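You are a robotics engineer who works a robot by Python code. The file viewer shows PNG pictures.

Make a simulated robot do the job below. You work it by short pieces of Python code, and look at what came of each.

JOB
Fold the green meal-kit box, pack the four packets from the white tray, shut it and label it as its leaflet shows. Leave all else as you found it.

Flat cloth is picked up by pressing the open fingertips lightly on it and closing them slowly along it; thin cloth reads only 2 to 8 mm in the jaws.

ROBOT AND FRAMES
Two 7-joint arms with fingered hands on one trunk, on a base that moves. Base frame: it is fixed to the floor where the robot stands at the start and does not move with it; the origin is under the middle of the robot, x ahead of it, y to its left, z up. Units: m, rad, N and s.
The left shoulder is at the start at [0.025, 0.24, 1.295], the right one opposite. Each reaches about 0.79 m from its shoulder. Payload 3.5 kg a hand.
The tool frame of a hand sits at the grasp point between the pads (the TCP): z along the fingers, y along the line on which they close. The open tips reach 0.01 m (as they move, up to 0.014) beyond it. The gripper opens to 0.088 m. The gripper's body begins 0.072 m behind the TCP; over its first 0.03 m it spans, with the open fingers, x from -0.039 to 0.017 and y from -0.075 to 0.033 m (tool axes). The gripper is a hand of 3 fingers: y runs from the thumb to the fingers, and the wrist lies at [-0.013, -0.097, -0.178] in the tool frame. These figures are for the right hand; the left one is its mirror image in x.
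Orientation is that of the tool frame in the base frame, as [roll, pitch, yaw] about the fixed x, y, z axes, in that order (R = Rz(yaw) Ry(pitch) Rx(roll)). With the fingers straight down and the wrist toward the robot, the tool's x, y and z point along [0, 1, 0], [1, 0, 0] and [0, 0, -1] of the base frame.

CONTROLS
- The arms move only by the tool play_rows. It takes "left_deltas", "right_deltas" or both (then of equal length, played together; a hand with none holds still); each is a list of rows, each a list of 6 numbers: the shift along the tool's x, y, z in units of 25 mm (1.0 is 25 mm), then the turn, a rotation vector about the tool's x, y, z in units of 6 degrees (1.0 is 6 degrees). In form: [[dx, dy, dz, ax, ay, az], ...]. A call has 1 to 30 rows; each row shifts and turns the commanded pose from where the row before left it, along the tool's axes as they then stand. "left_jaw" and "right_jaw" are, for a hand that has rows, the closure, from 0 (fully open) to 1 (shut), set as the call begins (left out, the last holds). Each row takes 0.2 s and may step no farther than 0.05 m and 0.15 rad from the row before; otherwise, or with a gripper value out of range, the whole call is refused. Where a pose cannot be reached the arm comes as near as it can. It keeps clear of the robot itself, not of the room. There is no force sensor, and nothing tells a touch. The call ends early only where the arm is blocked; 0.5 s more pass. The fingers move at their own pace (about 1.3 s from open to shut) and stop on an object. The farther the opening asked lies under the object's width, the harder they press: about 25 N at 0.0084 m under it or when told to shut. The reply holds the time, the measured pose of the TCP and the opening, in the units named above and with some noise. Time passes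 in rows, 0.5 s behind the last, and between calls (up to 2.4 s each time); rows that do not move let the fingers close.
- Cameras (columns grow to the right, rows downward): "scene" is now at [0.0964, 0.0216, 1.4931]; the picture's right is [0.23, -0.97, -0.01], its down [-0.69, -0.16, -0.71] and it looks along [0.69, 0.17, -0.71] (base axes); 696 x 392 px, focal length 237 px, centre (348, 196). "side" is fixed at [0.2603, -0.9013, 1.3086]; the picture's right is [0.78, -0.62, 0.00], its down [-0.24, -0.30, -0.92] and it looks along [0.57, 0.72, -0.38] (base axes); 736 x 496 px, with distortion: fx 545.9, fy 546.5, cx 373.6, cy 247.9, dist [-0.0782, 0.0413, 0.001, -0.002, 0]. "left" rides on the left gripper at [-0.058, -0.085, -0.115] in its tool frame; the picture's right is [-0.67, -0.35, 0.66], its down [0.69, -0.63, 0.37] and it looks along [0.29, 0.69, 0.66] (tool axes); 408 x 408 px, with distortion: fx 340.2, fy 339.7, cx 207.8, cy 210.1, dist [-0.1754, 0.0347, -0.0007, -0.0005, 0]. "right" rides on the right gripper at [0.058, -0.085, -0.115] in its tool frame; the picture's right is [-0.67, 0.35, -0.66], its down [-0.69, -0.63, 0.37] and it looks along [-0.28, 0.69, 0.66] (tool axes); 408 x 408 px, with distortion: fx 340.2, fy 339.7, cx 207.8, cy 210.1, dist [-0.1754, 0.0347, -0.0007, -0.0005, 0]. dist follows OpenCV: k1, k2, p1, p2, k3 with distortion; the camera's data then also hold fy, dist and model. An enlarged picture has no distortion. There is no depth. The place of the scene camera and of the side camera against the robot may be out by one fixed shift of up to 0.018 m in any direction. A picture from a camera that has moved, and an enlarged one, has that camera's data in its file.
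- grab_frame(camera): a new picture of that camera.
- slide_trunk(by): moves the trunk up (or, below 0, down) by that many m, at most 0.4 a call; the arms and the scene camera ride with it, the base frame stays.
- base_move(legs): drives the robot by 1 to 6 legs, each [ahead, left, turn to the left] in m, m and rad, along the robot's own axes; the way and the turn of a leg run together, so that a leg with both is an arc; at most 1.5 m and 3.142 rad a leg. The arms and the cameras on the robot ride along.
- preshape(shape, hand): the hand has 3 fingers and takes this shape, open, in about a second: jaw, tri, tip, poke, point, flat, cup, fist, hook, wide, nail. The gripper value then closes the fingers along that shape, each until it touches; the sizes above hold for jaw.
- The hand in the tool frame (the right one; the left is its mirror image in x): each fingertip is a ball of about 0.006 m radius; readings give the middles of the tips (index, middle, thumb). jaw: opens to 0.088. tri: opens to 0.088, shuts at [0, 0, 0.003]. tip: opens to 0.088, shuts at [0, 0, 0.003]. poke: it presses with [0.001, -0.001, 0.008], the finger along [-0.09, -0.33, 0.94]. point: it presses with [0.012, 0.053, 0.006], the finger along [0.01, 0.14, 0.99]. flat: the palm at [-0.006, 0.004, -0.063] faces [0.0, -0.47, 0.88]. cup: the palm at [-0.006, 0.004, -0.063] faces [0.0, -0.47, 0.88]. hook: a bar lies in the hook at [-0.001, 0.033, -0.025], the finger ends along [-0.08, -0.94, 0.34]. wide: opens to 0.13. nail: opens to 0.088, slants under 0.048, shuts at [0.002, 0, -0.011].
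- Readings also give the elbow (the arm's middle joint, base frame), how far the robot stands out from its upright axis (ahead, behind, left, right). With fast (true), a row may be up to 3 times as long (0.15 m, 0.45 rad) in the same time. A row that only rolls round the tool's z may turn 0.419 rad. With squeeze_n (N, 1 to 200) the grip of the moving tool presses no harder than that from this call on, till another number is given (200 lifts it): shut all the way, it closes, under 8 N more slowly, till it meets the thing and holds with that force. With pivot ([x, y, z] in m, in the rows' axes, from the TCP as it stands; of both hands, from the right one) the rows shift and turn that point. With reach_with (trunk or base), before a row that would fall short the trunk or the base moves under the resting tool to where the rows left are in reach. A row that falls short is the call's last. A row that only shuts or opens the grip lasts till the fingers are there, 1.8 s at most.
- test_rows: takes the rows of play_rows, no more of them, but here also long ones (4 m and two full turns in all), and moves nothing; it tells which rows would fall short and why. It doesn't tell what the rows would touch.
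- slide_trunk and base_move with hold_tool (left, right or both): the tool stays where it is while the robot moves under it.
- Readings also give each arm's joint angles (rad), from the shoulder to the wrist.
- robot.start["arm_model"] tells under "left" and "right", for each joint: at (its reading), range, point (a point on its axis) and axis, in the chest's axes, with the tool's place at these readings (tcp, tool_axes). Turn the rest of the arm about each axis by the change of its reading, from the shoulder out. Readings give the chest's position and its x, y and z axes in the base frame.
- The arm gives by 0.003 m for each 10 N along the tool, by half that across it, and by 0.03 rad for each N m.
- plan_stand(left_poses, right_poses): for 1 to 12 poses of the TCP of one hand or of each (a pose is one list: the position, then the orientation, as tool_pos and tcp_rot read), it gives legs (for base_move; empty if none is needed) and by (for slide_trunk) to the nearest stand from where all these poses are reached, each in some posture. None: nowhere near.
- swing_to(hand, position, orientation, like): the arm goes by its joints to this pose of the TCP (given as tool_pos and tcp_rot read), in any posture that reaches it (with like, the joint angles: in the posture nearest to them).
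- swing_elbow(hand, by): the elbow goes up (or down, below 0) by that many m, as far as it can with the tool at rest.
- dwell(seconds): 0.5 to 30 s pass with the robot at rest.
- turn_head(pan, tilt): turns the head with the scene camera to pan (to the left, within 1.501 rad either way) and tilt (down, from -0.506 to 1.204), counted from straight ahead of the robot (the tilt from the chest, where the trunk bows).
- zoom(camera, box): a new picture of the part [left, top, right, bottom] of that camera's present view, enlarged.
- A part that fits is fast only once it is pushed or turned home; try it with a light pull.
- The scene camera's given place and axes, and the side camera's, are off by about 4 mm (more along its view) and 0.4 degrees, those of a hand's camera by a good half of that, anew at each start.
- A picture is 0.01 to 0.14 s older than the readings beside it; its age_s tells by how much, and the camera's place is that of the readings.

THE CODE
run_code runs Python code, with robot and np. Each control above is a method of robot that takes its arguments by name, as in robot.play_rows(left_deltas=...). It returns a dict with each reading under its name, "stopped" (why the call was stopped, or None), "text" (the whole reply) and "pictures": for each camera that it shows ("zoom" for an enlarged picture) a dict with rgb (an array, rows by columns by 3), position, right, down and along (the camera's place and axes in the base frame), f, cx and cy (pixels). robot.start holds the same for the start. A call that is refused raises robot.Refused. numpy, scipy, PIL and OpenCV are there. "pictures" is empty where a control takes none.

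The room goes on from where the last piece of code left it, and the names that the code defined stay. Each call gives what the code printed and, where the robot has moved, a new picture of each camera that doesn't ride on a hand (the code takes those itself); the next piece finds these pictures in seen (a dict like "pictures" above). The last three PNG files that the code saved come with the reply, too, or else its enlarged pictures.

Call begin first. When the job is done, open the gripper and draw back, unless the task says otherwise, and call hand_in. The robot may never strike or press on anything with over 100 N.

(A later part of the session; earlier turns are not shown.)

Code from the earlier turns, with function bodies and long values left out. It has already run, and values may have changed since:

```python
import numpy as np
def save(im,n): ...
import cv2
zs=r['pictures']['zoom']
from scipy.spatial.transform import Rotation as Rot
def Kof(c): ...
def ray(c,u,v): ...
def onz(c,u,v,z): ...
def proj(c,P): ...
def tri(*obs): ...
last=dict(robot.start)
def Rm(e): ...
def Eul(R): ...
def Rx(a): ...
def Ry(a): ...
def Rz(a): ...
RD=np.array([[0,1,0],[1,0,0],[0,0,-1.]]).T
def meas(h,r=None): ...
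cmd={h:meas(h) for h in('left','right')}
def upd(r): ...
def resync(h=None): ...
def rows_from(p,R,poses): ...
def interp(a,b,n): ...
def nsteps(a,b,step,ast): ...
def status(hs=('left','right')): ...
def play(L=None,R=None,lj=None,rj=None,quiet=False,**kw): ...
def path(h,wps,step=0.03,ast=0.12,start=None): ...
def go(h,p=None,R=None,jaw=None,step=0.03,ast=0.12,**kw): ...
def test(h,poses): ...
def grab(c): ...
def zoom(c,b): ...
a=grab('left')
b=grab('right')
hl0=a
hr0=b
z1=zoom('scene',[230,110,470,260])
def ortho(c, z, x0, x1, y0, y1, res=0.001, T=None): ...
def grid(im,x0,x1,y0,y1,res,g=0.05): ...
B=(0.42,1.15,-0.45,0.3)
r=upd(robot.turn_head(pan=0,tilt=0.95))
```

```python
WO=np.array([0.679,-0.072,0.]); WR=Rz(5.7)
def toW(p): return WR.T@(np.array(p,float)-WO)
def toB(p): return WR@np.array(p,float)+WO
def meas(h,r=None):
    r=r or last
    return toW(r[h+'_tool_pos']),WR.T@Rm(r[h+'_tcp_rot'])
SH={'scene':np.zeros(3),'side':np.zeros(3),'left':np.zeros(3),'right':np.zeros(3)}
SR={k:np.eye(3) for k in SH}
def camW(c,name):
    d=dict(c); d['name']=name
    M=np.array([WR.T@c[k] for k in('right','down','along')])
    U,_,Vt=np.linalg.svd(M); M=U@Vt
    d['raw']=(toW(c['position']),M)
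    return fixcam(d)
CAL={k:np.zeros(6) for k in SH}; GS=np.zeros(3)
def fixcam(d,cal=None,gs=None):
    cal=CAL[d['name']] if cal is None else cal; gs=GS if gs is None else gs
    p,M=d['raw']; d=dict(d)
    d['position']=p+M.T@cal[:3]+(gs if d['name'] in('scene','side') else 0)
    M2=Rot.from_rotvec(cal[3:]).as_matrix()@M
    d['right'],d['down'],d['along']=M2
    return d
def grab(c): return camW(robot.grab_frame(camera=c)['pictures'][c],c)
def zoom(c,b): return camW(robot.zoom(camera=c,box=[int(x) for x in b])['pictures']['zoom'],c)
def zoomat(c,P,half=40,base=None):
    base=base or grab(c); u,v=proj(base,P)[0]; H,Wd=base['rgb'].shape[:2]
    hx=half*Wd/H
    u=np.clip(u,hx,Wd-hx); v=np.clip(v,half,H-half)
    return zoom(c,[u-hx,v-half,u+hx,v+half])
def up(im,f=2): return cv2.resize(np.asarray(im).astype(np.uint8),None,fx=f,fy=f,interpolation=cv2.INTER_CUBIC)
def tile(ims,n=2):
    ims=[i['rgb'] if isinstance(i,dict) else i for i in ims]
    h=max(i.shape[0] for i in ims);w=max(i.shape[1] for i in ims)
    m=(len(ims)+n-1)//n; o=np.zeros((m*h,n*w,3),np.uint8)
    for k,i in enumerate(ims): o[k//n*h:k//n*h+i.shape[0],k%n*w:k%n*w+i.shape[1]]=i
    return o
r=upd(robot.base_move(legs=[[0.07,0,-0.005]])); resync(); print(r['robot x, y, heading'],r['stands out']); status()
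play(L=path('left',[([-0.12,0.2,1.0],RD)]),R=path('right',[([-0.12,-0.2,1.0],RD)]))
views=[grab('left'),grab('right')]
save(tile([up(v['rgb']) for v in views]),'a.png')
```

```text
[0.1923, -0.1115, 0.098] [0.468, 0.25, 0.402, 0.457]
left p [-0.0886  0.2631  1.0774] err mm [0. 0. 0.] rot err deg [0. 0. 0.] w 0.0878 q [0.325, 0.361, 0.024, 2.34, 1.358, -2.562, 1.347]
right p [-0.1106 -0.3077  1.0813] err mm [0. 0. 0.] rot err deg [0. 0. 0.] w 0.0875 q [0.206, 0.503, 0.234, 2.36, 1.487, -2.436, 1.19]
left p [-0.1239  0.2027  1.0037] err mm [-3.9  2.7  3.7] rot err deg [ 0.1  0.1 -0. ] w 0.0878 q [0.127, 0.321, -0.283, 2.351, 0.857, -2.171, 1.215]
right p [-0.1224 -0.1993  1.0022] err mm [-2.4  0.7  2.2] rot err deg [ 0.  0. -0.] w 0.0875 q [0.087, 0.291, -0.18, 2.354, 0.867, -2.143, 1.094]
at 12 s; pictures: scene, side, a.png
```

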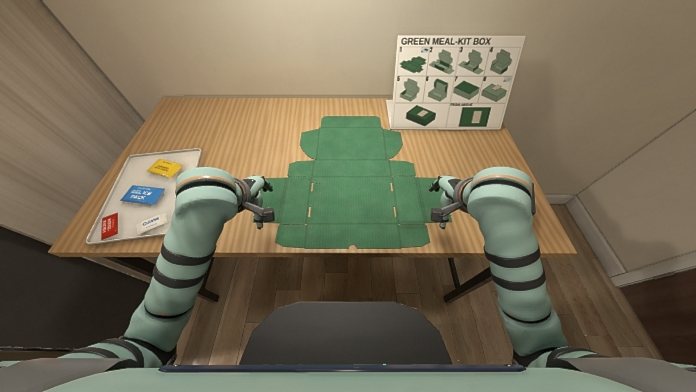

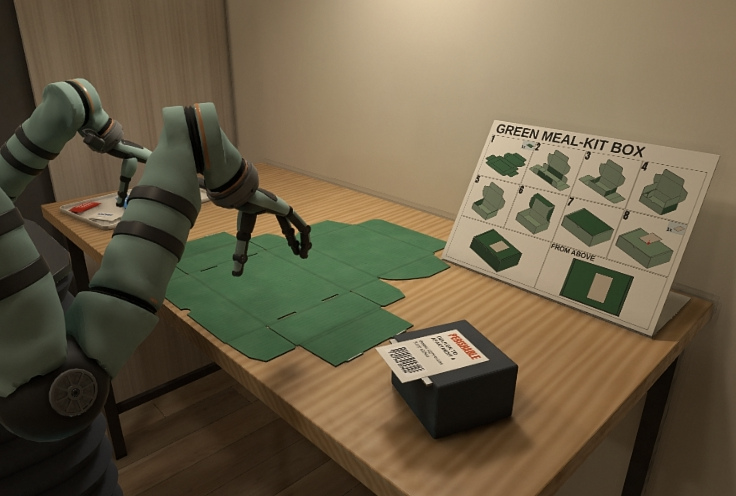

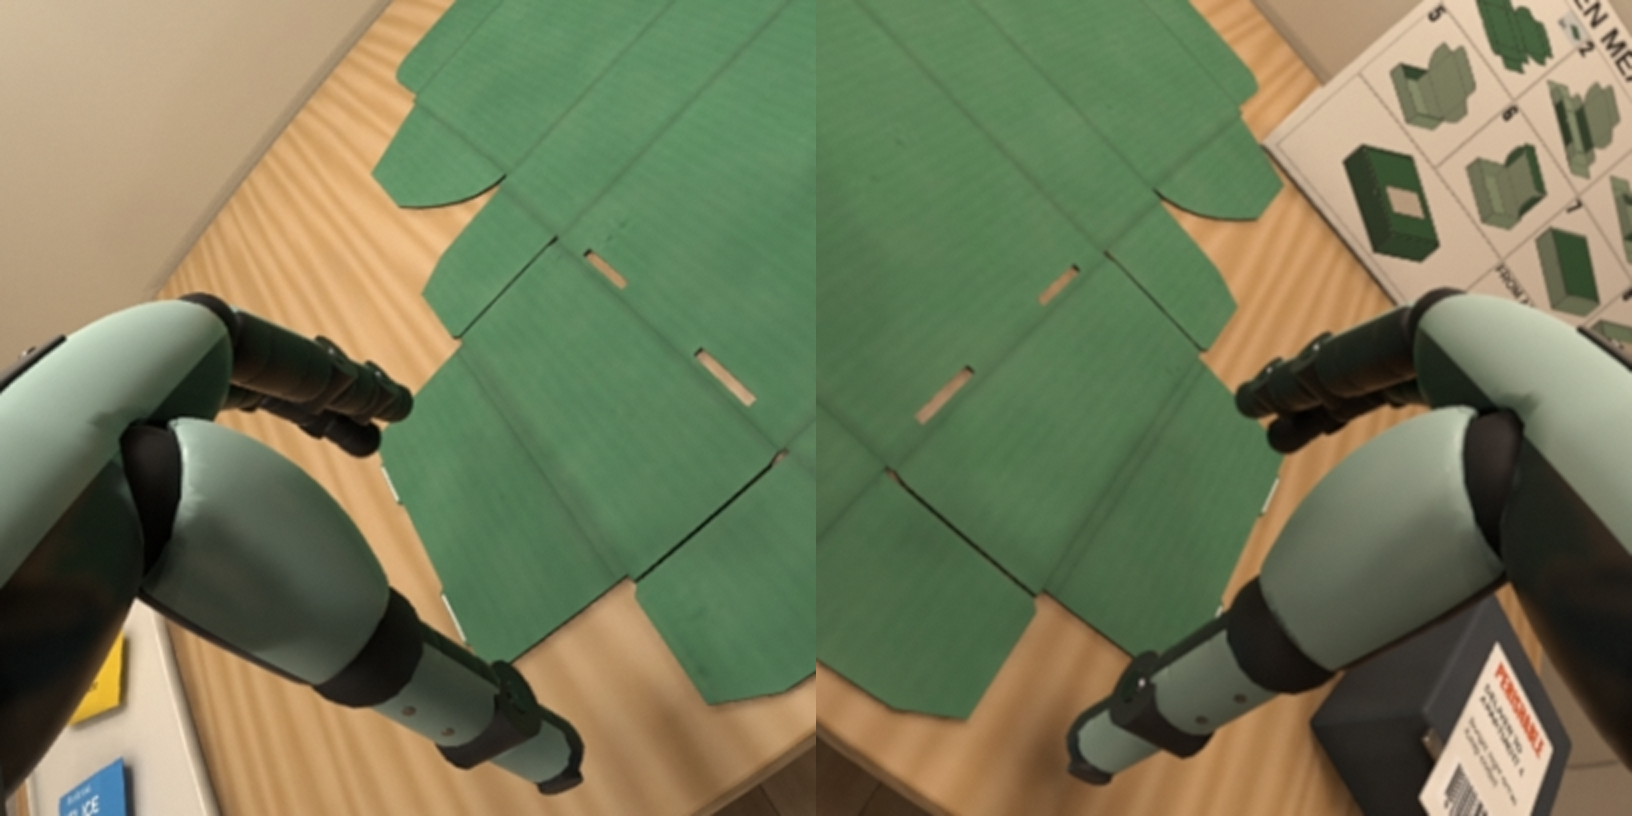

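```python
upd(robot.dwell(seconds=1)); status()
views=[grab('left'),grab('right'),zoom('scene',[240,105,470,255]),zoom('side',[130,190,460,390])]
def mir(p,R):
    M=np.diag([1,-1,1.]); return M@np.array(p,float), M@R@np.diag([-1,1,1.])
for p,R in [([-0.08,-0.12,0.97],RD),([-0.02,-0.13,1.05],Rz(25)@RD),([0.0,-0.17,1.0],Rz(50)@RD),([0.05,-0.14,1.0],Ry(10)@RD),([-0.1,-0.16,1.06],Rz(15)@Ry(5)@RD)]:
    play(L=path('left',[mir(p,R)]),R=path('right',[(p,R)]))
    upd(robot.dwell(seconds=0.7)); status()
    views+= [grab('left'),grab('right')]
save(tile(views[4:],4),'a.png')
```

```text
left p [-0.1239  0.2025  1.0037] err mm [-3.9  2.5  3.7] rot err deg [ 0.1  0.1 -0. ] w 0.0878 q [0.127, 0.321, -0.283, 2.351, 0.857, -2.171, 1.215]
right p [-0.1224 -0.1995  1.0022] err mm [-2.4  0.5  2.2] rot err deg [ 0.  0. -0.] w 0.0875 q [0.087, 0.291, -0.18, 2.354, 0.867, -2.143, 1.094]
left p [-0.0821  0.1192  0.9739] err mm [-2.1 -0.8  3.9] rot err deg [-0.  -0.3 -0. ] w 0.0878 q [0.272, 0.194, -0.49, 2.093, 0.618, -2.046, 1.272]
right p [-0.0838 -0.1179  0.972 ] err mm [-3.8  2.1  2. ] rot err deg [-0.  -0.3 -0.1] w 0.0875 q [0.225, 0.211, -0.424, 2.121, 0.623, -2.009, 1.19]
left p [-0.0818  0.1195  0.9739] err mm [-1.8 -0.5  3.9] rot err deg [-0.1 -0.3 -0. ] w 0.0878 q [0.272, 0.194, -0.489, 2.093, 0.618, -2.044, 1.271]
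right p [-0.0836 -0.1181  0.9718] err mm [-3.6  1.9  1.8] rot err deg [-0.  -0.3 -0.1] w 0.0875 q [0.225, 0.211, -0.424, 2.119, 0.623, -2.007, 1.189]
left p [-0.0247  0.1302  1.0542] err mm [-4.7  0.2  4.2] rot err deg [ 0.3 -0.  -0.2] w 0.0878 q [0.552, 0.314, -0.29, 1.986, 1.15, -2.075, 0.911]
right p [-0.0253 -0.1302  1.0527] err mm [-5.3 -0.2  2.7] rot err deg [ 0.2 -0.2  0.1] w 0.0875 q [0.501, 0.316, -0.206, 2.009, 1.168, -2.079, 0.834]
left p [-0.0246  0.13    1.0545] err mm [-4.6 -0.   4.5] rot err deg [ 0.2 -0.  -0.1] w 0.0878 q [0.552, 0.314, -0.29, 1.986, 1.15, -2.077, 0.915]
right p [-0.0248 -0.1303  1.0525] err mm [-4.8 -0.3  2.5] rot err deg [ 0.2 -0.2 -0.1] w 0.0875 q [0.501, 0.316, -0.206, 2.007, 1.166, -2.077, 0.834]
left p [-0.0038  0.1717  1.004 ] err mm [-3.8  1.7  4. ] rot err deg [-0.  -0.3  0.1] w 0.0878 q [0.51, 0.428, -0.211, 1.745, 1.379, -1.773, 0.195]
right p [-0.0039 -0.1703  1.0014] err mm [-3.9 -0.3  1.4] rot err deg [ 0.1 -0.3 -0.2] w 0.0875 q [0.48, 0.419, -0.127, 1.737, 1.403, -1.817, 0.136]
left p [-0.0038  0.1717  1.004 ] err mm [-3.8  1.7  4. ] rot err deg [ 0.  -0.2  0.1] w 0.0878 q [0.51, 0.428, -0.211, 1.745, 1.377, -1.773, 0.197]
right p [-0.0038 -0.1701  1.0014] err mm [-3.8 -0.1  1.4] rot err deg [ 0.2 -0.3 -0.3] w 0.0875 q [0.48, 0.419, -0.127, 1.737, 1.403, -1.817, 0.138]
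left p [0.0453 0.1414 1.0033] err mm [-4.7  1.4  3.3] rot err deg [-0.1 -0.1 -0.2] w 0.0878 q [0.705, 0.213, -0.295, 1.532, 0.906, -2.032, 1.157]
right p [ 0.0476 -0.1391  1.001 ] err mm [-2.4  0.9  1. ] rot err deg [ 0.3 -0.2 -0.1] w 0.0875 q [0.674, 0.216, -0.223, 1.545, 0.887, -2.025, 1.08]
left p [0.0453 0.1412 1.0032] err mm [-4.7  1.2  3.2] rot err deg [-0.1 -0.1 -0.4] w 0.0878 q [0.705, 0.213, -0.297, 1.532, 0.906, -2.032, 1.155]
right p [ 0.0481 -0.1395  1.001 ] err mm [-1.9  0.5  1. ] rot err deg [ 0.3 -0.2  0. ] w 0.0875 q [0.674, 0.216, -0.223, 1.543, 0.888, -2.023, 1.079]
left p [-0.1058  0.1604  1.0633] err mm [-5.8  0.4  3.3] rot err deg [ 0.3 -0.2 -0.3] w 0.0877 q [0.438, 0.36, -0.293, 2.292, 1.435, -2.56, 1.457]
right p [-0.102  -0.1593  1.0618] err mm [-2.   0.7  1.8] rot err deg [-0.1 -0.3  0.1] w 0.0878 q [0.391, 0.342, -0.195, 2.29, 1.424, -2.545, 1.339]
left p [-0.1054  0.1625  1.0632] err mm [-5.4  2.5  3.2] rot err deg [ 0.4  0.1 -0.2] w 0.0877 q [0.438, 0.363, -0.29, 2.292, 1.445, -2.564, 1.463]
right p [-0.1017 -0.1592  1.0615] err mm [-1.7  0.8  1.5] rot err deg [-0.1 -0.1  0.1] w 0.0878 q [0.391, 0.344, -0.195, 2.288, 1.431, -2.548, 1.346]
at 24 s; pictures: scene, side, a.png
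```

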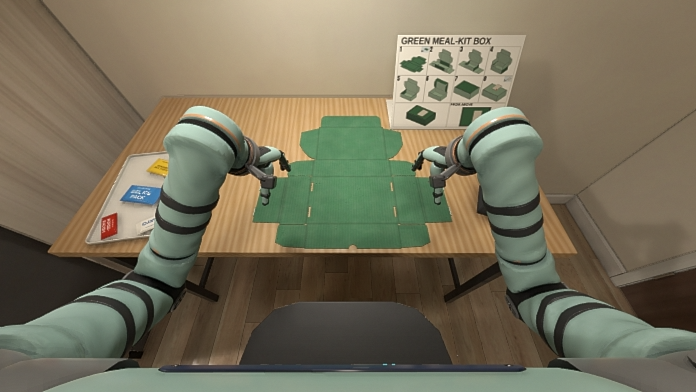

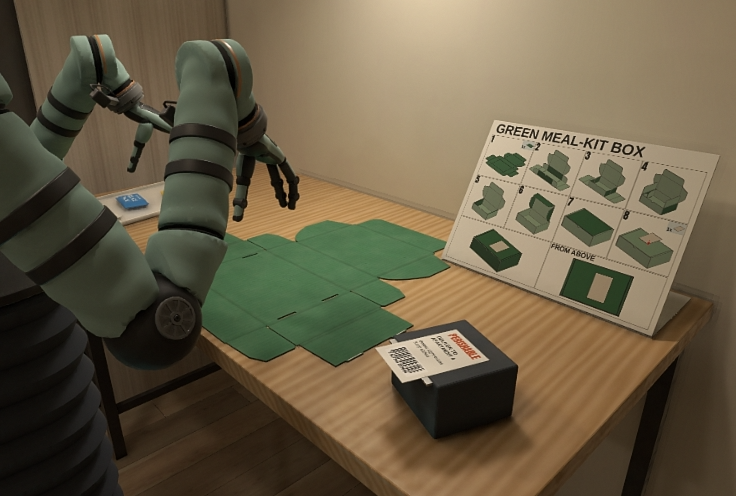

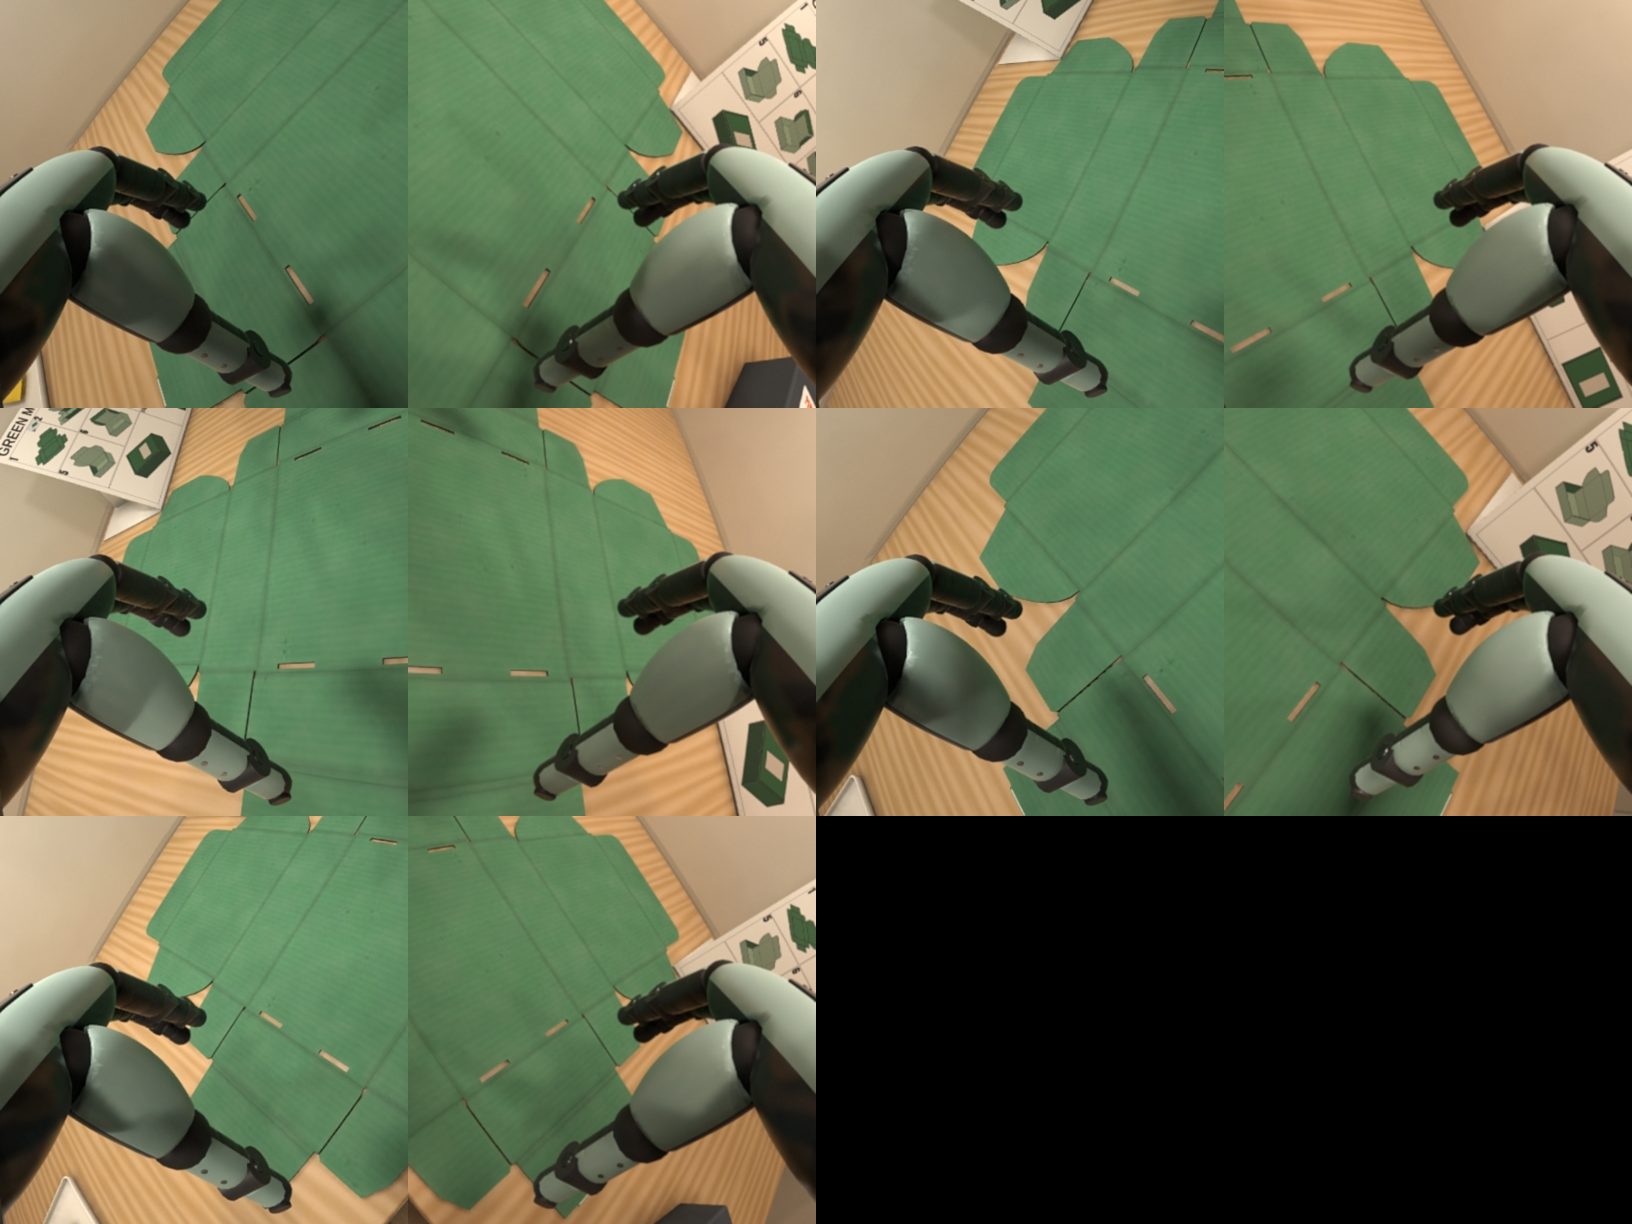

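```python
cmd['left']=(cmd['left'][0]+np.array([-4.2,0.8,3.7])/1000,cmd['left'][1]); cmd['right']=(cmd['right'][0]+np.array([-3.2,0.5,1.7])/1000,cmd['right'][1])
from scipy.optimize import least_squares
def greenness(rgb):
    a=rgb.astype(np.float32); 
    g=(a[...,1]-a[...,0])/(a.sum(-1)+30)
    return np.clip((g+0.02)/0.12,0,1)
B=(-0.2,0.45,-0.33,0.33); res=0.0005
ref=ortho(views[2],0.87,*B,res)
save(grid(ref,*B,res),'a.png')
o=[ortho(v,0.857,-0.2,0.45,-0.33,0.33,0.0012) for v in views[:2]+views[-2:]]
save(tile([grid(i,-0.2,0.45,-0.33,0.33,0.0012,0.1) for i in o]),'b.png')
```

```text
at 24 s; pictures: a.png, b.png
```

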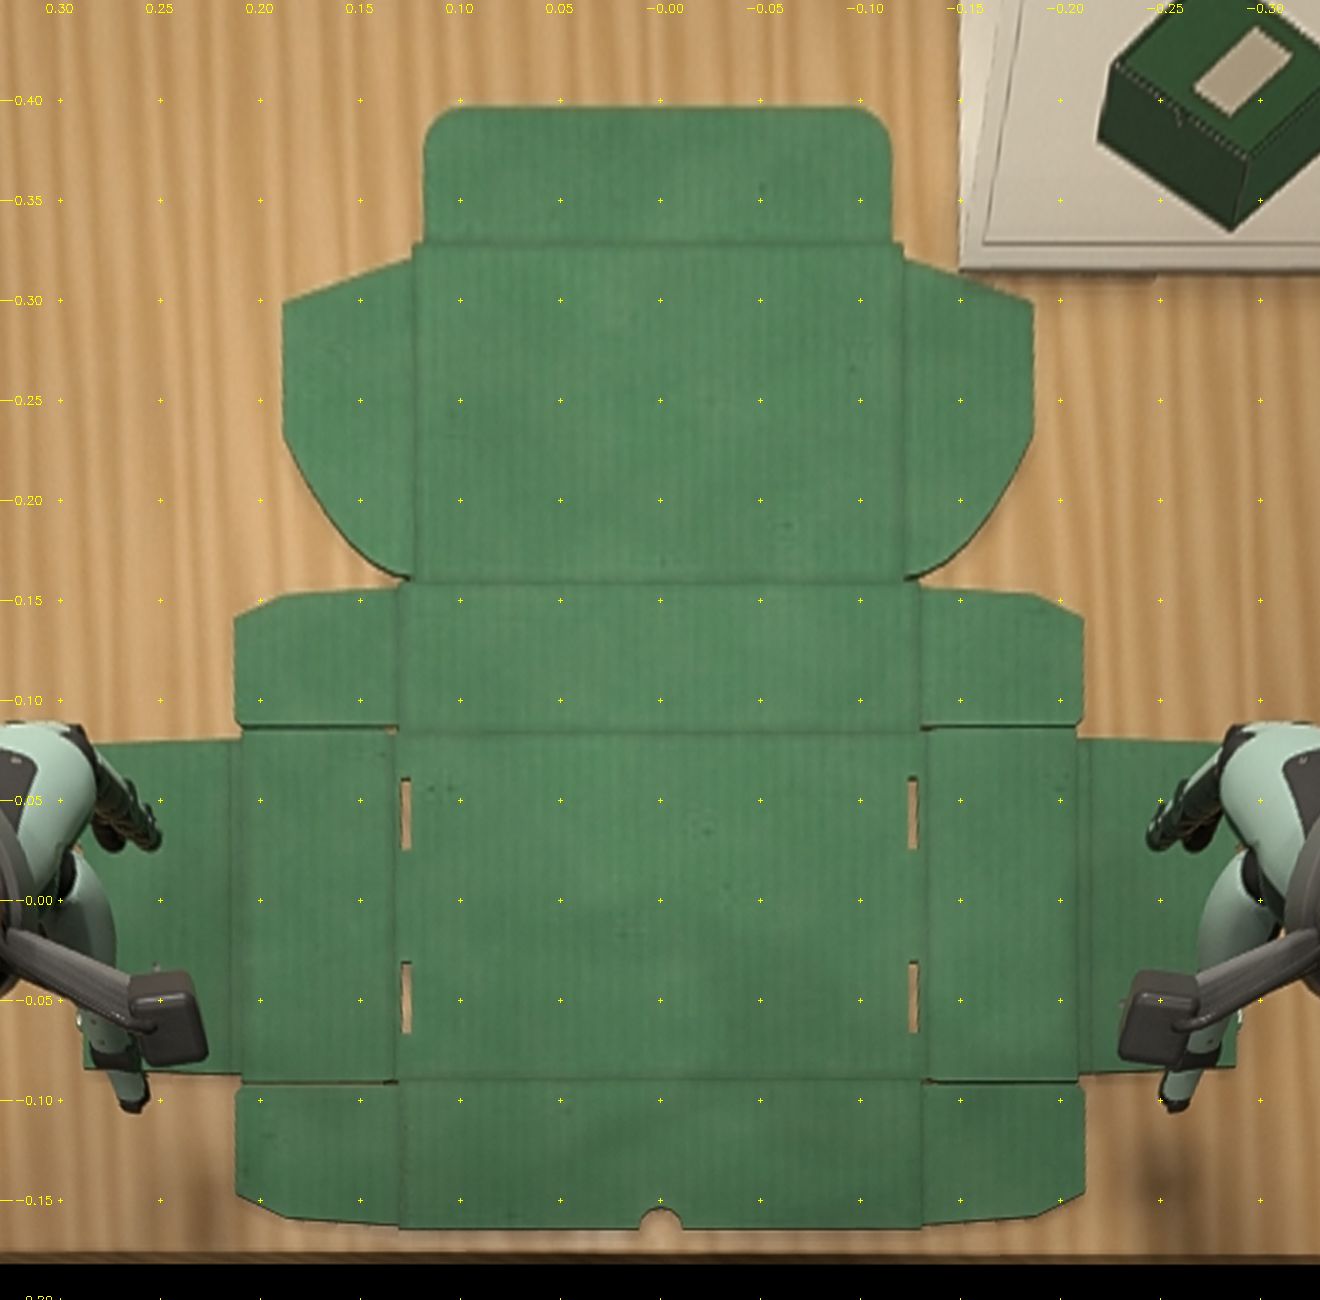

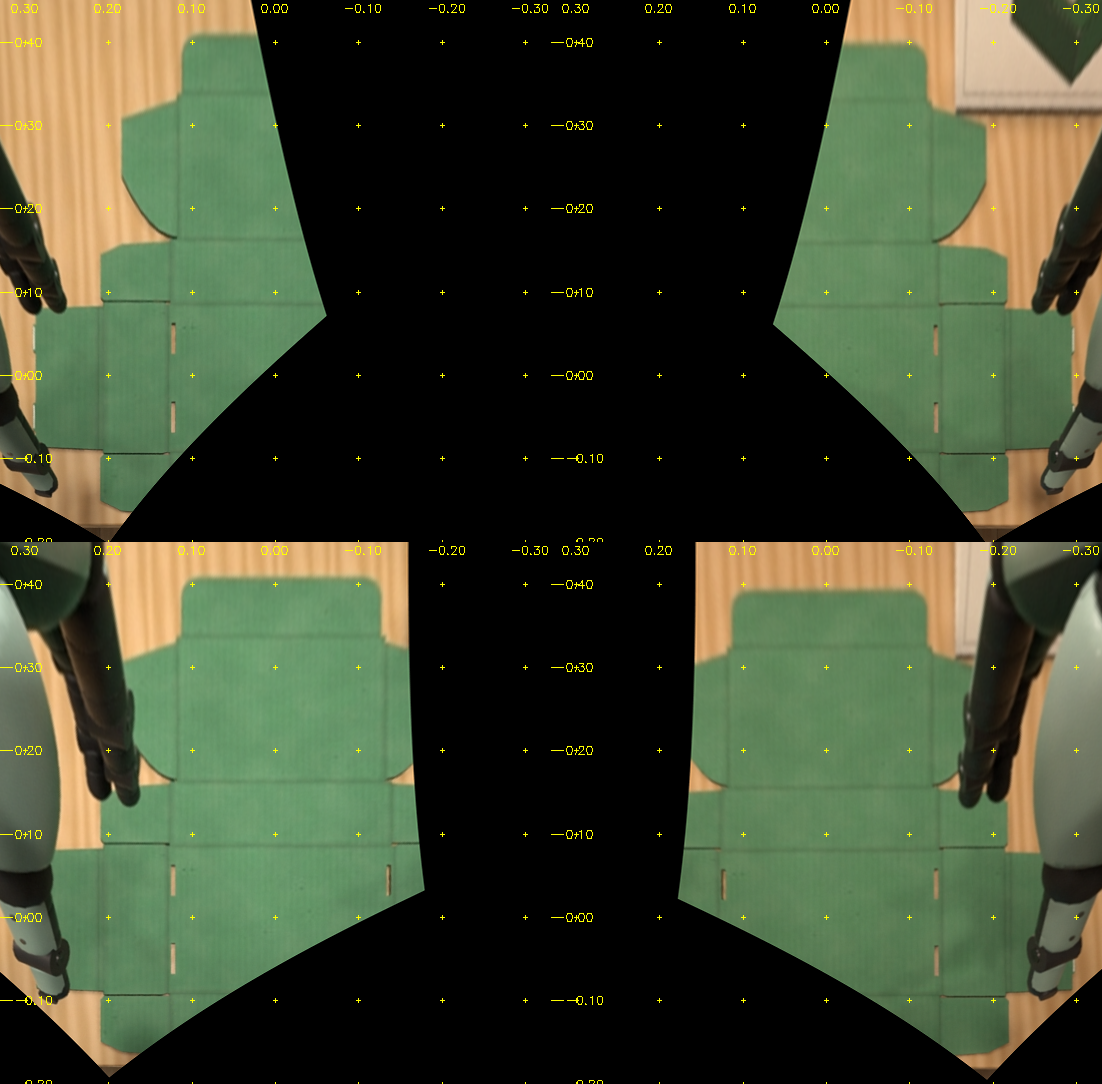

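```python
F=[]
for s in(1,-1):
    F+=[(0.043,s*0.1265),(-0.048,s*0.1265),(0.298,s*0.187),(0.326,s*0.12),(0.39,s*0.11),(0.16,s*0.128),(0.142,s*0.212),(0.085,s*0.21),(-0.09,s*0.21),(-0.148,s*0.212),(0.086,s*0.133),(-0.09,s*0.133)]
F+=[(-0.16,0)]
F=np.array(F)
def patch(c,z,f,h,res=0.0005):
    return ortho(c,z,f[0]-h,f[0]+h+1e-9,f[1]-h,f[1]+h+1e-9,res)
def feat(im):
    g=greenness(im); l=cv2.cvtColor(im,cv2.COLOR_RGB2GRAY).astype(np.float32); l/= (np.median(l)+1)
    return cv2.GaussianBlur(np.dstack([g,g,0.7*l]).astype(np.float32),(0,0),1.0)
obs=[]
for vi,v in enumerate(views):
    z=0.857 if v['name'] in('left','right') else 0.87
    for fi,f in enumerate(F):
        T=patch(views[2],0.87,f,0.022); I=patch(v,z,f,0.04)
        m=cv2.matchTemplate(feat(I),feat(T),cv2.TM_CCOEFF_NORMED)
        _,s,_,loc=cv2.minMaxLoc(m)
        sub=I[loc[1]:loc[1]+T.shape[0],loc[0]:loc[0]+T.shape[1]]
        if s<0.9 or (sub.max(-1)<35).mean()>0.06 or (T.max(-1)<35).mean()>0.06: continue
        p=np.array([f[0]+0.018-loc[1]*0.0005,f[1]+0.018-loc[0]*0.0005,z])
        obs.append((vi,fi,proj(v,p)[0]))
print(len(obs),[sum(o[0]==i for o in obs) for i in range(len(views))])
names=['scene','side','left','right']
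def unpack(x):
    return x[0],x[1:4],{n:x[4+6*i:10+6*i] for i,n in enumerate(names)},x[28:].reshape(-1,2)
def resid(x,pr=True):
    z,gs,cal,Fx=unpack(x)
    cs=[fixcam(v,cal[v['name']],gs) for v in views]
    out=[]
    for vi,fi,uv in obs:
        out+=list((onz(cs[vi],*uv,z)[:2]-Fx[fi])/0.001)
    if pr:
        out+=list(gs/0.012)
        for n in names:
            k=1 if n in('scene','side') else 0.6
            out+=list(cal[n][:3]/(0.003*k))+list(cal[n][3:]/(0.005*k))
        out+=list((Fx-F).ravel()/0.05)
    return np.array(out)
x0=np.r_[0.857,0,0,-0.013,np.zeros(24),F.ravel()]
sol=least_squares(resid,x0,loss='soft_l1',x_scale=0.001)
z,gs,cal,Fx=unpack(sol.x); print(z,gs,cal); print(Fx); rr=resid(sol.x,False); print(np.std(rr),np.median(abs(rr)))
C=np.linalg.inv(sol.jac.T@sol.jac); print(np.sqrt(np.diag(C))[:30])
```

```text
138 [11, 10, 25, 11, 6, 6, 9, 9, 8, 7, 7, 6, 12, 11]
0.8598975440572374 [-0.0006  0.0019 -0.0111] {'scene': array([ 0.0019,  0.0021, -0.001 ,  0.0012, -0.0065, -0.0014]), 'side': array([ 0.0002, -0.0007,  0.0045, -0.0022, -0.007 ,  0.0037]), 'left': array([ 0.0005, -0.0009,  0.0013,  0.0031, -0.0062, -0.0016]), 'right': array([-0.0013,  0.0005, -0.0008,  0.0002, -0.0022, -0.0047])}
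[[ 0.038   0.1208]
 [-0.0527  0.1212]
 [ 0.2918  0.1797]
 [ 0.3194  0.1127]
 [ 0.3831  0.1026]
 [ 0.1548  0.1216]
 [ 0.1367  0.2061]
 [ 0.0804  0.2041]
 [-0.0942  0.205 ]
 [-0.152   0.2072]
 [ 0.0811  0.1276]
 [-0.0943  0.1283]
 [ 0.0379 -0.1317]
 [-0.0534 -0.131 ]
 [ 0.2925 -0.1922]
 [ 0.3197 -0.1258]
 [ 0.3835 -0.1157]
 [ 0.1545 -0.1327]
 [ 0.1363 -0.2173]
 [ 0.0793 -0.215 ]
 [-0.0952 -0.2139]
 [-0.153  -0.2154]
 [ 0.0806 -0.1378]
 [-0.0949 -0.137 ]
 [-0.165  -0.0036]]
0.8658727013551911 0.37865417083460595
[0.0014 0.0031 0.0034 0.0031 0.0031 0.0029 0.0028 0.0023 0.0028 0.0017 0.0026 0.0026 0.0042 0.0014 0.0025 0.0014 0.0011 0.001  0.0012 0.0017 0.0017 0.0015 0.0012 0.001
 0.0012 0.0017 0.0019 0.0018 0.0007 0.0007]
at 24 s; pictures: none, as the robot has not moved
```

```python
GS=gs.copy(); CAL={k:v.copy() for k,v in cal.items()}
ZT=0.857
AM=robot.start['arm_model']
def chestW():
    return toW(last['chest position']),WR.T@np.array(last['chest axes']).T
def fk(h,q,full=False):
    m=AM[h]; R=np.eye(3); t=np.zeros(3); pts=[]; axs=[]
    for i in range(7):
        a=np.array(m['axis'][i]);a=a/np.linalg.norm(a); p=np.array(m['point'][i])
        pts.append(R@p+t); axs.append(R@a)
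        Q=Rot.from_rotvec(a*(q[i]-m['at'][i])).as_matrix()
        t=t+R@(p-Q@p); R=R@Q
    cp,cR=chestW()
    P=cR@(R@np.array(m['tcp'])+t)+cp; O=cR@R@np.array(m['tool_axes']).T
    if full: return P,O,np.array(pts)@cR.T+cp,np.array(axs)@cR.T
    return P,O
for h in('left','right'):
    P,O,pts,axs=fk(h,last[h+'_joint angles'],True); print(P-meas(h)[0],Rot.from_matrix(O@meas(h)[1].T).as_rotvec(),pts,toW(last[h+'_elbow']))
go('right',[-0.08,-0.25,0.96],Rz(30)@RD)
r=upd(robot.preshape(shape='nail',hand='right')); print(r['right_fingertips'],r['right_width'],r['right_tool_pos'])
ims=[]; sb=grab('side')
for j in(0,0.55,1):
    go('right',jaw=j); upd(robot.dwell(seconds=0.6)); print(j,last['right_fingertips'],last['right_width'])
    ims.append(zoomat('side',meas('right')[0]+[0,0,0.02],50,sb)); ims.append(up(grab('right')['rgb'],1.22))
save(tile(ims),'a.png')
```

```text
[-0.0012 -0.0009  0.0032] [-0.0037 -0.0036  0.0021] [[-0.4762  0.1854  1.294 ]
 [-0.4676  0.2523  1.2957]
 [-0.4311  0.2818  1.2185]
 [-0.3202  0.3396  1.0463]
 [-0.2586  0.2929  1.103 ]
 [-0.1819  0.1943  1.2519]
 [-0.1536  0.1868  1.2053]] [-0.3231  0.3396  1.0488]
[-0.0013 -0.0006  0.0018] [ 0.0007 -0.0001 -0.0025] [[-0.4761 -0.1605  1.2941]
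 [-0.4685 -0.2275  1.2955]
 [-0.4358 -0.256   1.2162]
 [-0.3331 -0.314   1.0391]
 [-0.2664 -0.2761  1.0967]
 [-0.1783 -0.1928  1.2487]
 [-0.1501 -0.1853  1.2022]] [-0.3333 -0.3133  1.0401]
right p [-0.0781 -0.2507  0.9564] err mm [ 1.9 -0.7 -3.6] rot err deg [ 0.  -0.2  0. ] w 0.0878 q [0.11, 0.415, 0.033, 2.011, 1.201, -1.738, 0.25]
[[0.0006, 0.0498, 0.0013], [-0.0071, -0.0028, -0.038], [-0.0002, -0.0501, 0.0007]] 0.0879 [0.6262, -0.3289, 0.9565]
right p [-0.078  -0.2508  0.956 ] err mm [ 2.  -0.8 -4. ] rot err deg [ 0.  -0.2  0. ] w 0.0879 q [0.108, 0.415, 0.033, 2.011, 1.201, -1.737, 0.246]
0 [[0.0006, 0.0498, 0.0013], [-0.0057, -0.0033, -0.0393], [-0.0002, -0.0501, 0.0007]] 0.0879
right p [-0.078  -0.2512  0.9564] err mm [ 2.  -1.2 -3.6] rot err deg [ 0.  -0.2  0. ] w 0.0402 q [0.11, 0.417, 0.035, 2.011, 1.203, -1.737, 0.248]
0.55 [[0.0013, 0.0249, -0.0105], [-0.0066, -0.0028, -0.039], [-0.0003, -0.0278, -0.0116]] 0.0402
right p [-0.078  -0.2512  0.9564] err mm [ 2.  -1.2 -3.6] rot err deg [ 0.  -0.2  0. ] w 0.0001 q [0.11, 0.417, 0.035, 2.011, 1.203, -1.737, 0.248]
1 [[0.0043, 0.0019, -0.0103], [-0.0067, -0.0029, -0.0429], [0.0011, -0.0049, -0.0116]] 0.0001
at 34 s; pictures: scene, side, a.png
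```

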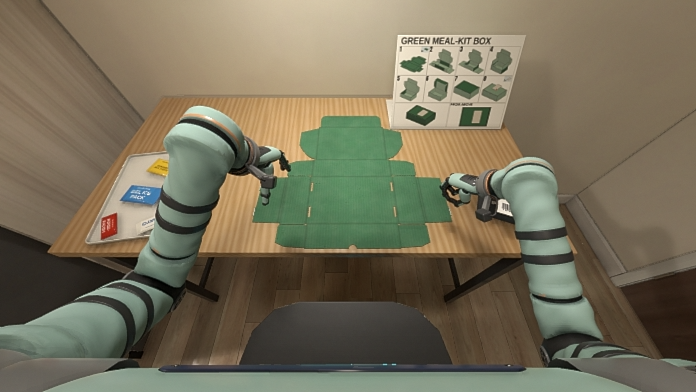

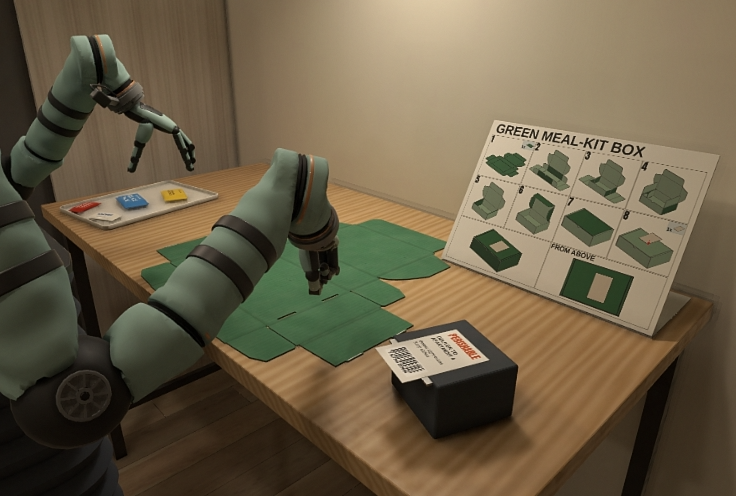

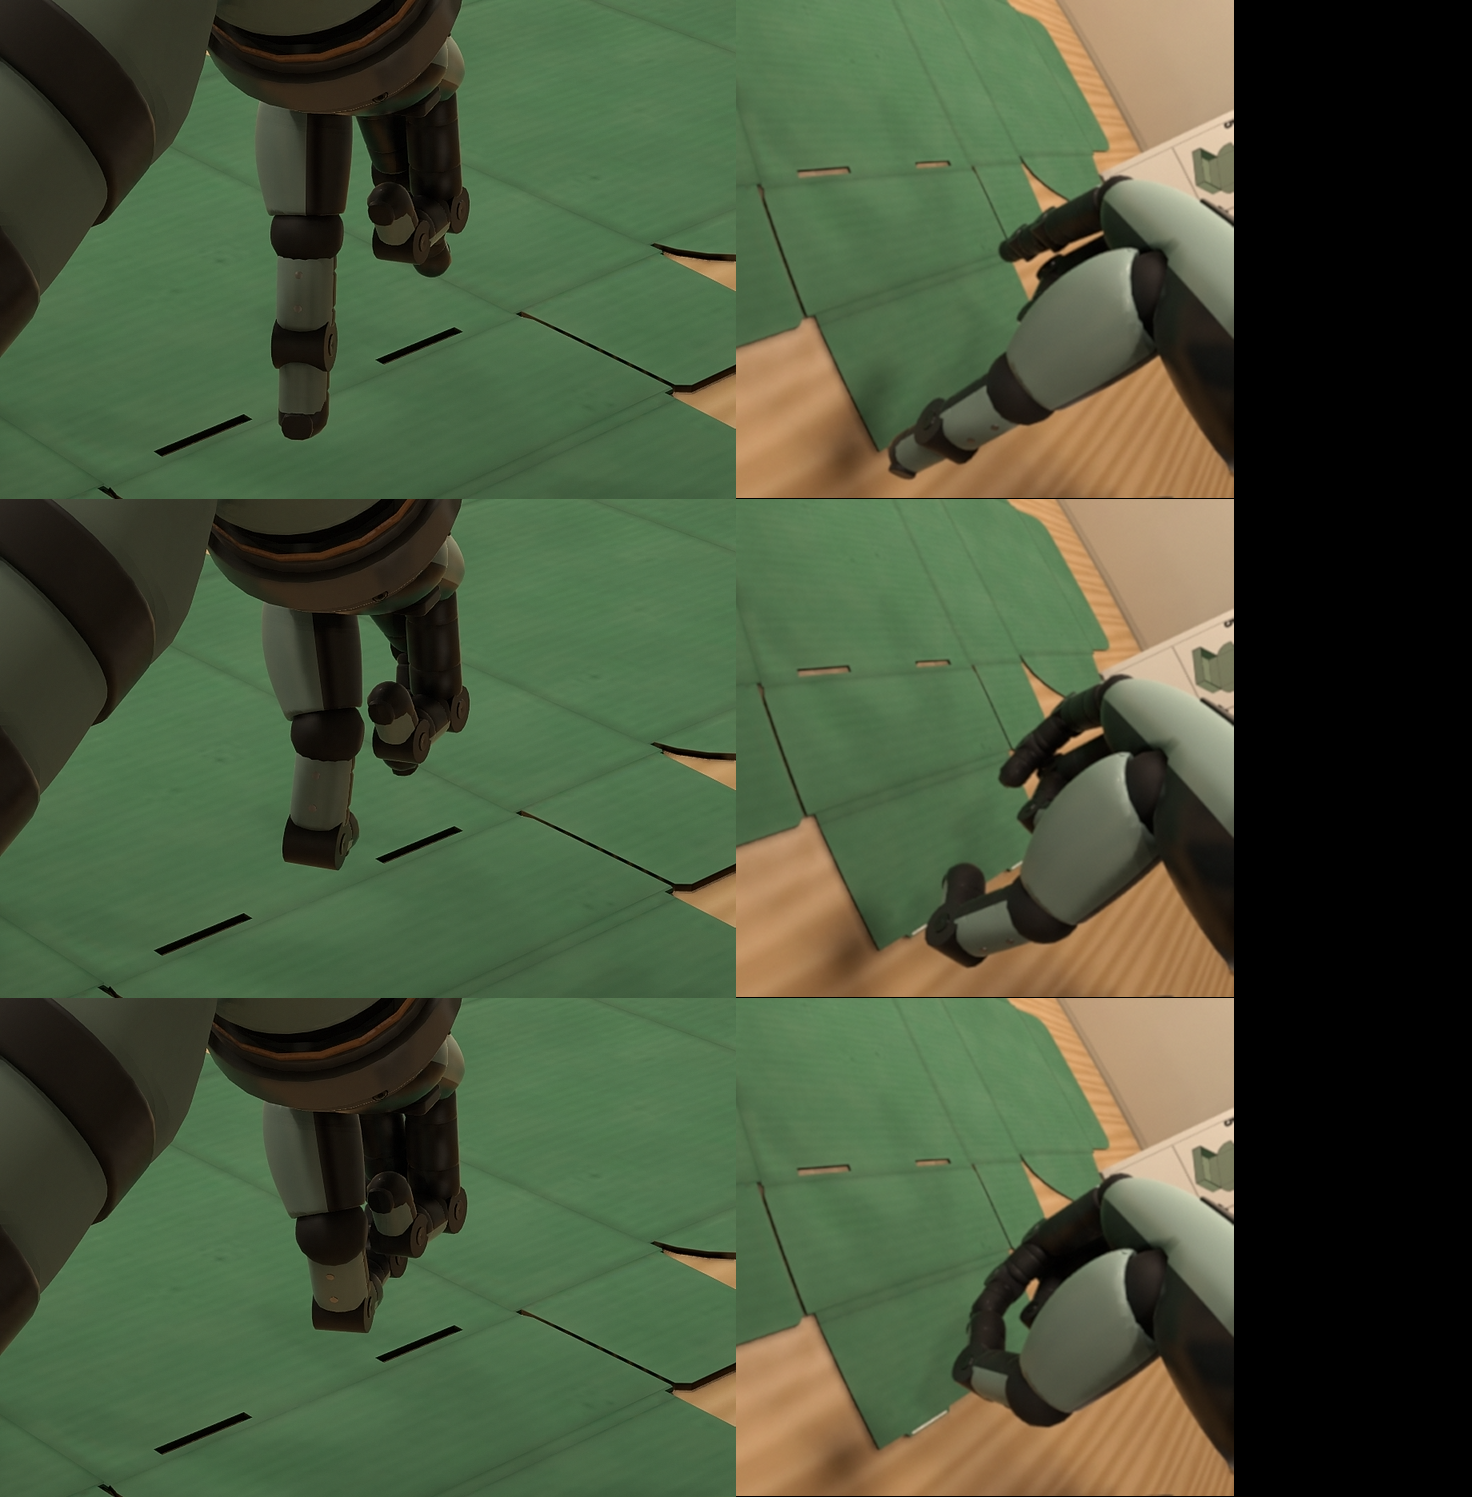

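```python
for p in([-0.08,-0.25,0.99],[-0.08,-0.25,0.96],[-0.05,-0.25,0.96],[-0.08,-0.25,0.96],[-0.08,-0.22,0.96],[-0.08,-0.25,0.96]):
    go('right',p); print(toW(last['chest position']))
go('right',[-0.06,-0.22,0.96],Rz(-25)@RD,jaw=0.5)
sb=grab('side'); ims=[]
for j in(0.3,0.55,0.8,1):
    go('right',jaw=j); print(j,last['right_fingertips'],last['right_width'])
    ims.append(zoomat('side',meas('right')[0]+[0,0,0.02],42,sb))
save(tile(ims),'a.png')
```

```text
right p [-0.0788 -0.2523  0.9866] err mm [ 1.2 -2.3 -3.4] rot err deg [ 0.2 -0.2 -0.2] w 0.0001 q [0.147, 0.454, 0.052, 2.07, 1.286, -1.843, 0.354]
[-0.5145  0.0115  1.294 ]
right p [-0.0802 -0.2544  0.9574] err mm [-0.2 -4.4 -2.6] rot err deg [ 0.2 -0.   0. ] w 0.0001 q [0.105, 0.407, 0.051, 2.019, 1.213, -1.759, 0.244]
[-0.5147  0.0116  1.2939]
right p [-0.0507 -0.2519  0.963 ] err mm [-0.7 -1.9  3. ] rot err deg [ 0.1 -0.1  0. ] w 0.0001 q [0.194, 0.414, 0.037, 1.925, 1.208, -1.747, 0.239]
[-0.5142  0.0116  1.2939]
right p [-0.0801 -0.2523  0.9628] err mm [-0.1 -2.3  2.8] rot err deg [ 0.1 -0.1  0. ] w 0.0001 q [0.113, 0.408, 0.049, 2.025, 1.216, -1.772, 0.26]
[-0.5151  0.0129  1.2936]
right p [-0.0788 -0.221   0.962 ] err mm [ 1.2 -1.   2. ] rot err deg [ 0.1 -0.1  0. ] w 0.0001 q [0.129, 0.368, -0.021, 2.047, 1.148, -1.778, 0.321]
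[-0.5144  0.0123  1.2928]
right p [-0.0812 -0.254   0.9614] err mm [-1.2 -4.   1.4] rot err deg [ 0.2 -0.   0. ] w 0.0001 q [0.108, 0.414, 0.052, 2.028, 1.222, -1.768, 0.258]
[-0.5146  0.012   1.2923]
right p [-0.0599 -0.2191  0.9601] err mm [0.1 0.9 0.1] rot err deg [ 0.1  0.1 -0.1] w 0.044 q [0.192, 0.195, -0.204, 2.044, 0.499, -2.046, 1.347]
right p [-0.06   -0.2193  0.96  ] err mm [0.  0.7 0. ] rot err deg [0.1 0.1 0. ] w 0.0611 q [0.192, 0.195, -0.204, 2.044, 0.499, -2.044, 1.346]
0.3 [[-0.0002, 0.0376, -0.0014], [-0.0066, -0.0037, -0.0391], [-0.0003, -0.0366, -0.0032]] 0.0611
right p [-0.06   -0.2192  0.96  ] err mm [0.  0.8 0. ] rot err deg [0.1 0.1 0. ] w 0.0392 q [0.192, 0.195, -0.204, 2.044, 0.499, -2.044, 1.346]
0.55 [[0.0021, 0.0251, -0.011], [-0.0079, -0.0027, -0.0399], [0.0002, -0.024, -0.0117]] 0.0392
right p [-0.06   -0.2192  0.96  ] err mm [0.  0.8 0. ] rot err deg [0.1 0.1 0. ] w 0.0174 q [0.192, 0.195, -0.204, 2.044, 0.499, -2.044, 1.346]
0.8 [[0.0021, 0.0129, -0.0117], [-0.0079, -0.0027, -0.0399], [0.0027, -0.0142, -0.0119]] 0.0174
right p [-0.06   -0.2192  0.96  ] err mm [0.  0.8 0. ] rot err deg [0.1 0.1 0. ] w 0.0002 q [0.192, 0.195, -0.204, 2.044, 0.499, -2.044, 1.346]
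1 [[0.0041, 0.0017, -0.0114], [-0.0067, -0.0032, -0.0404], [0.0023, -0.0059, -0.0112]] 0.0002
at 46 s; pictures: scene, side, a.png
```

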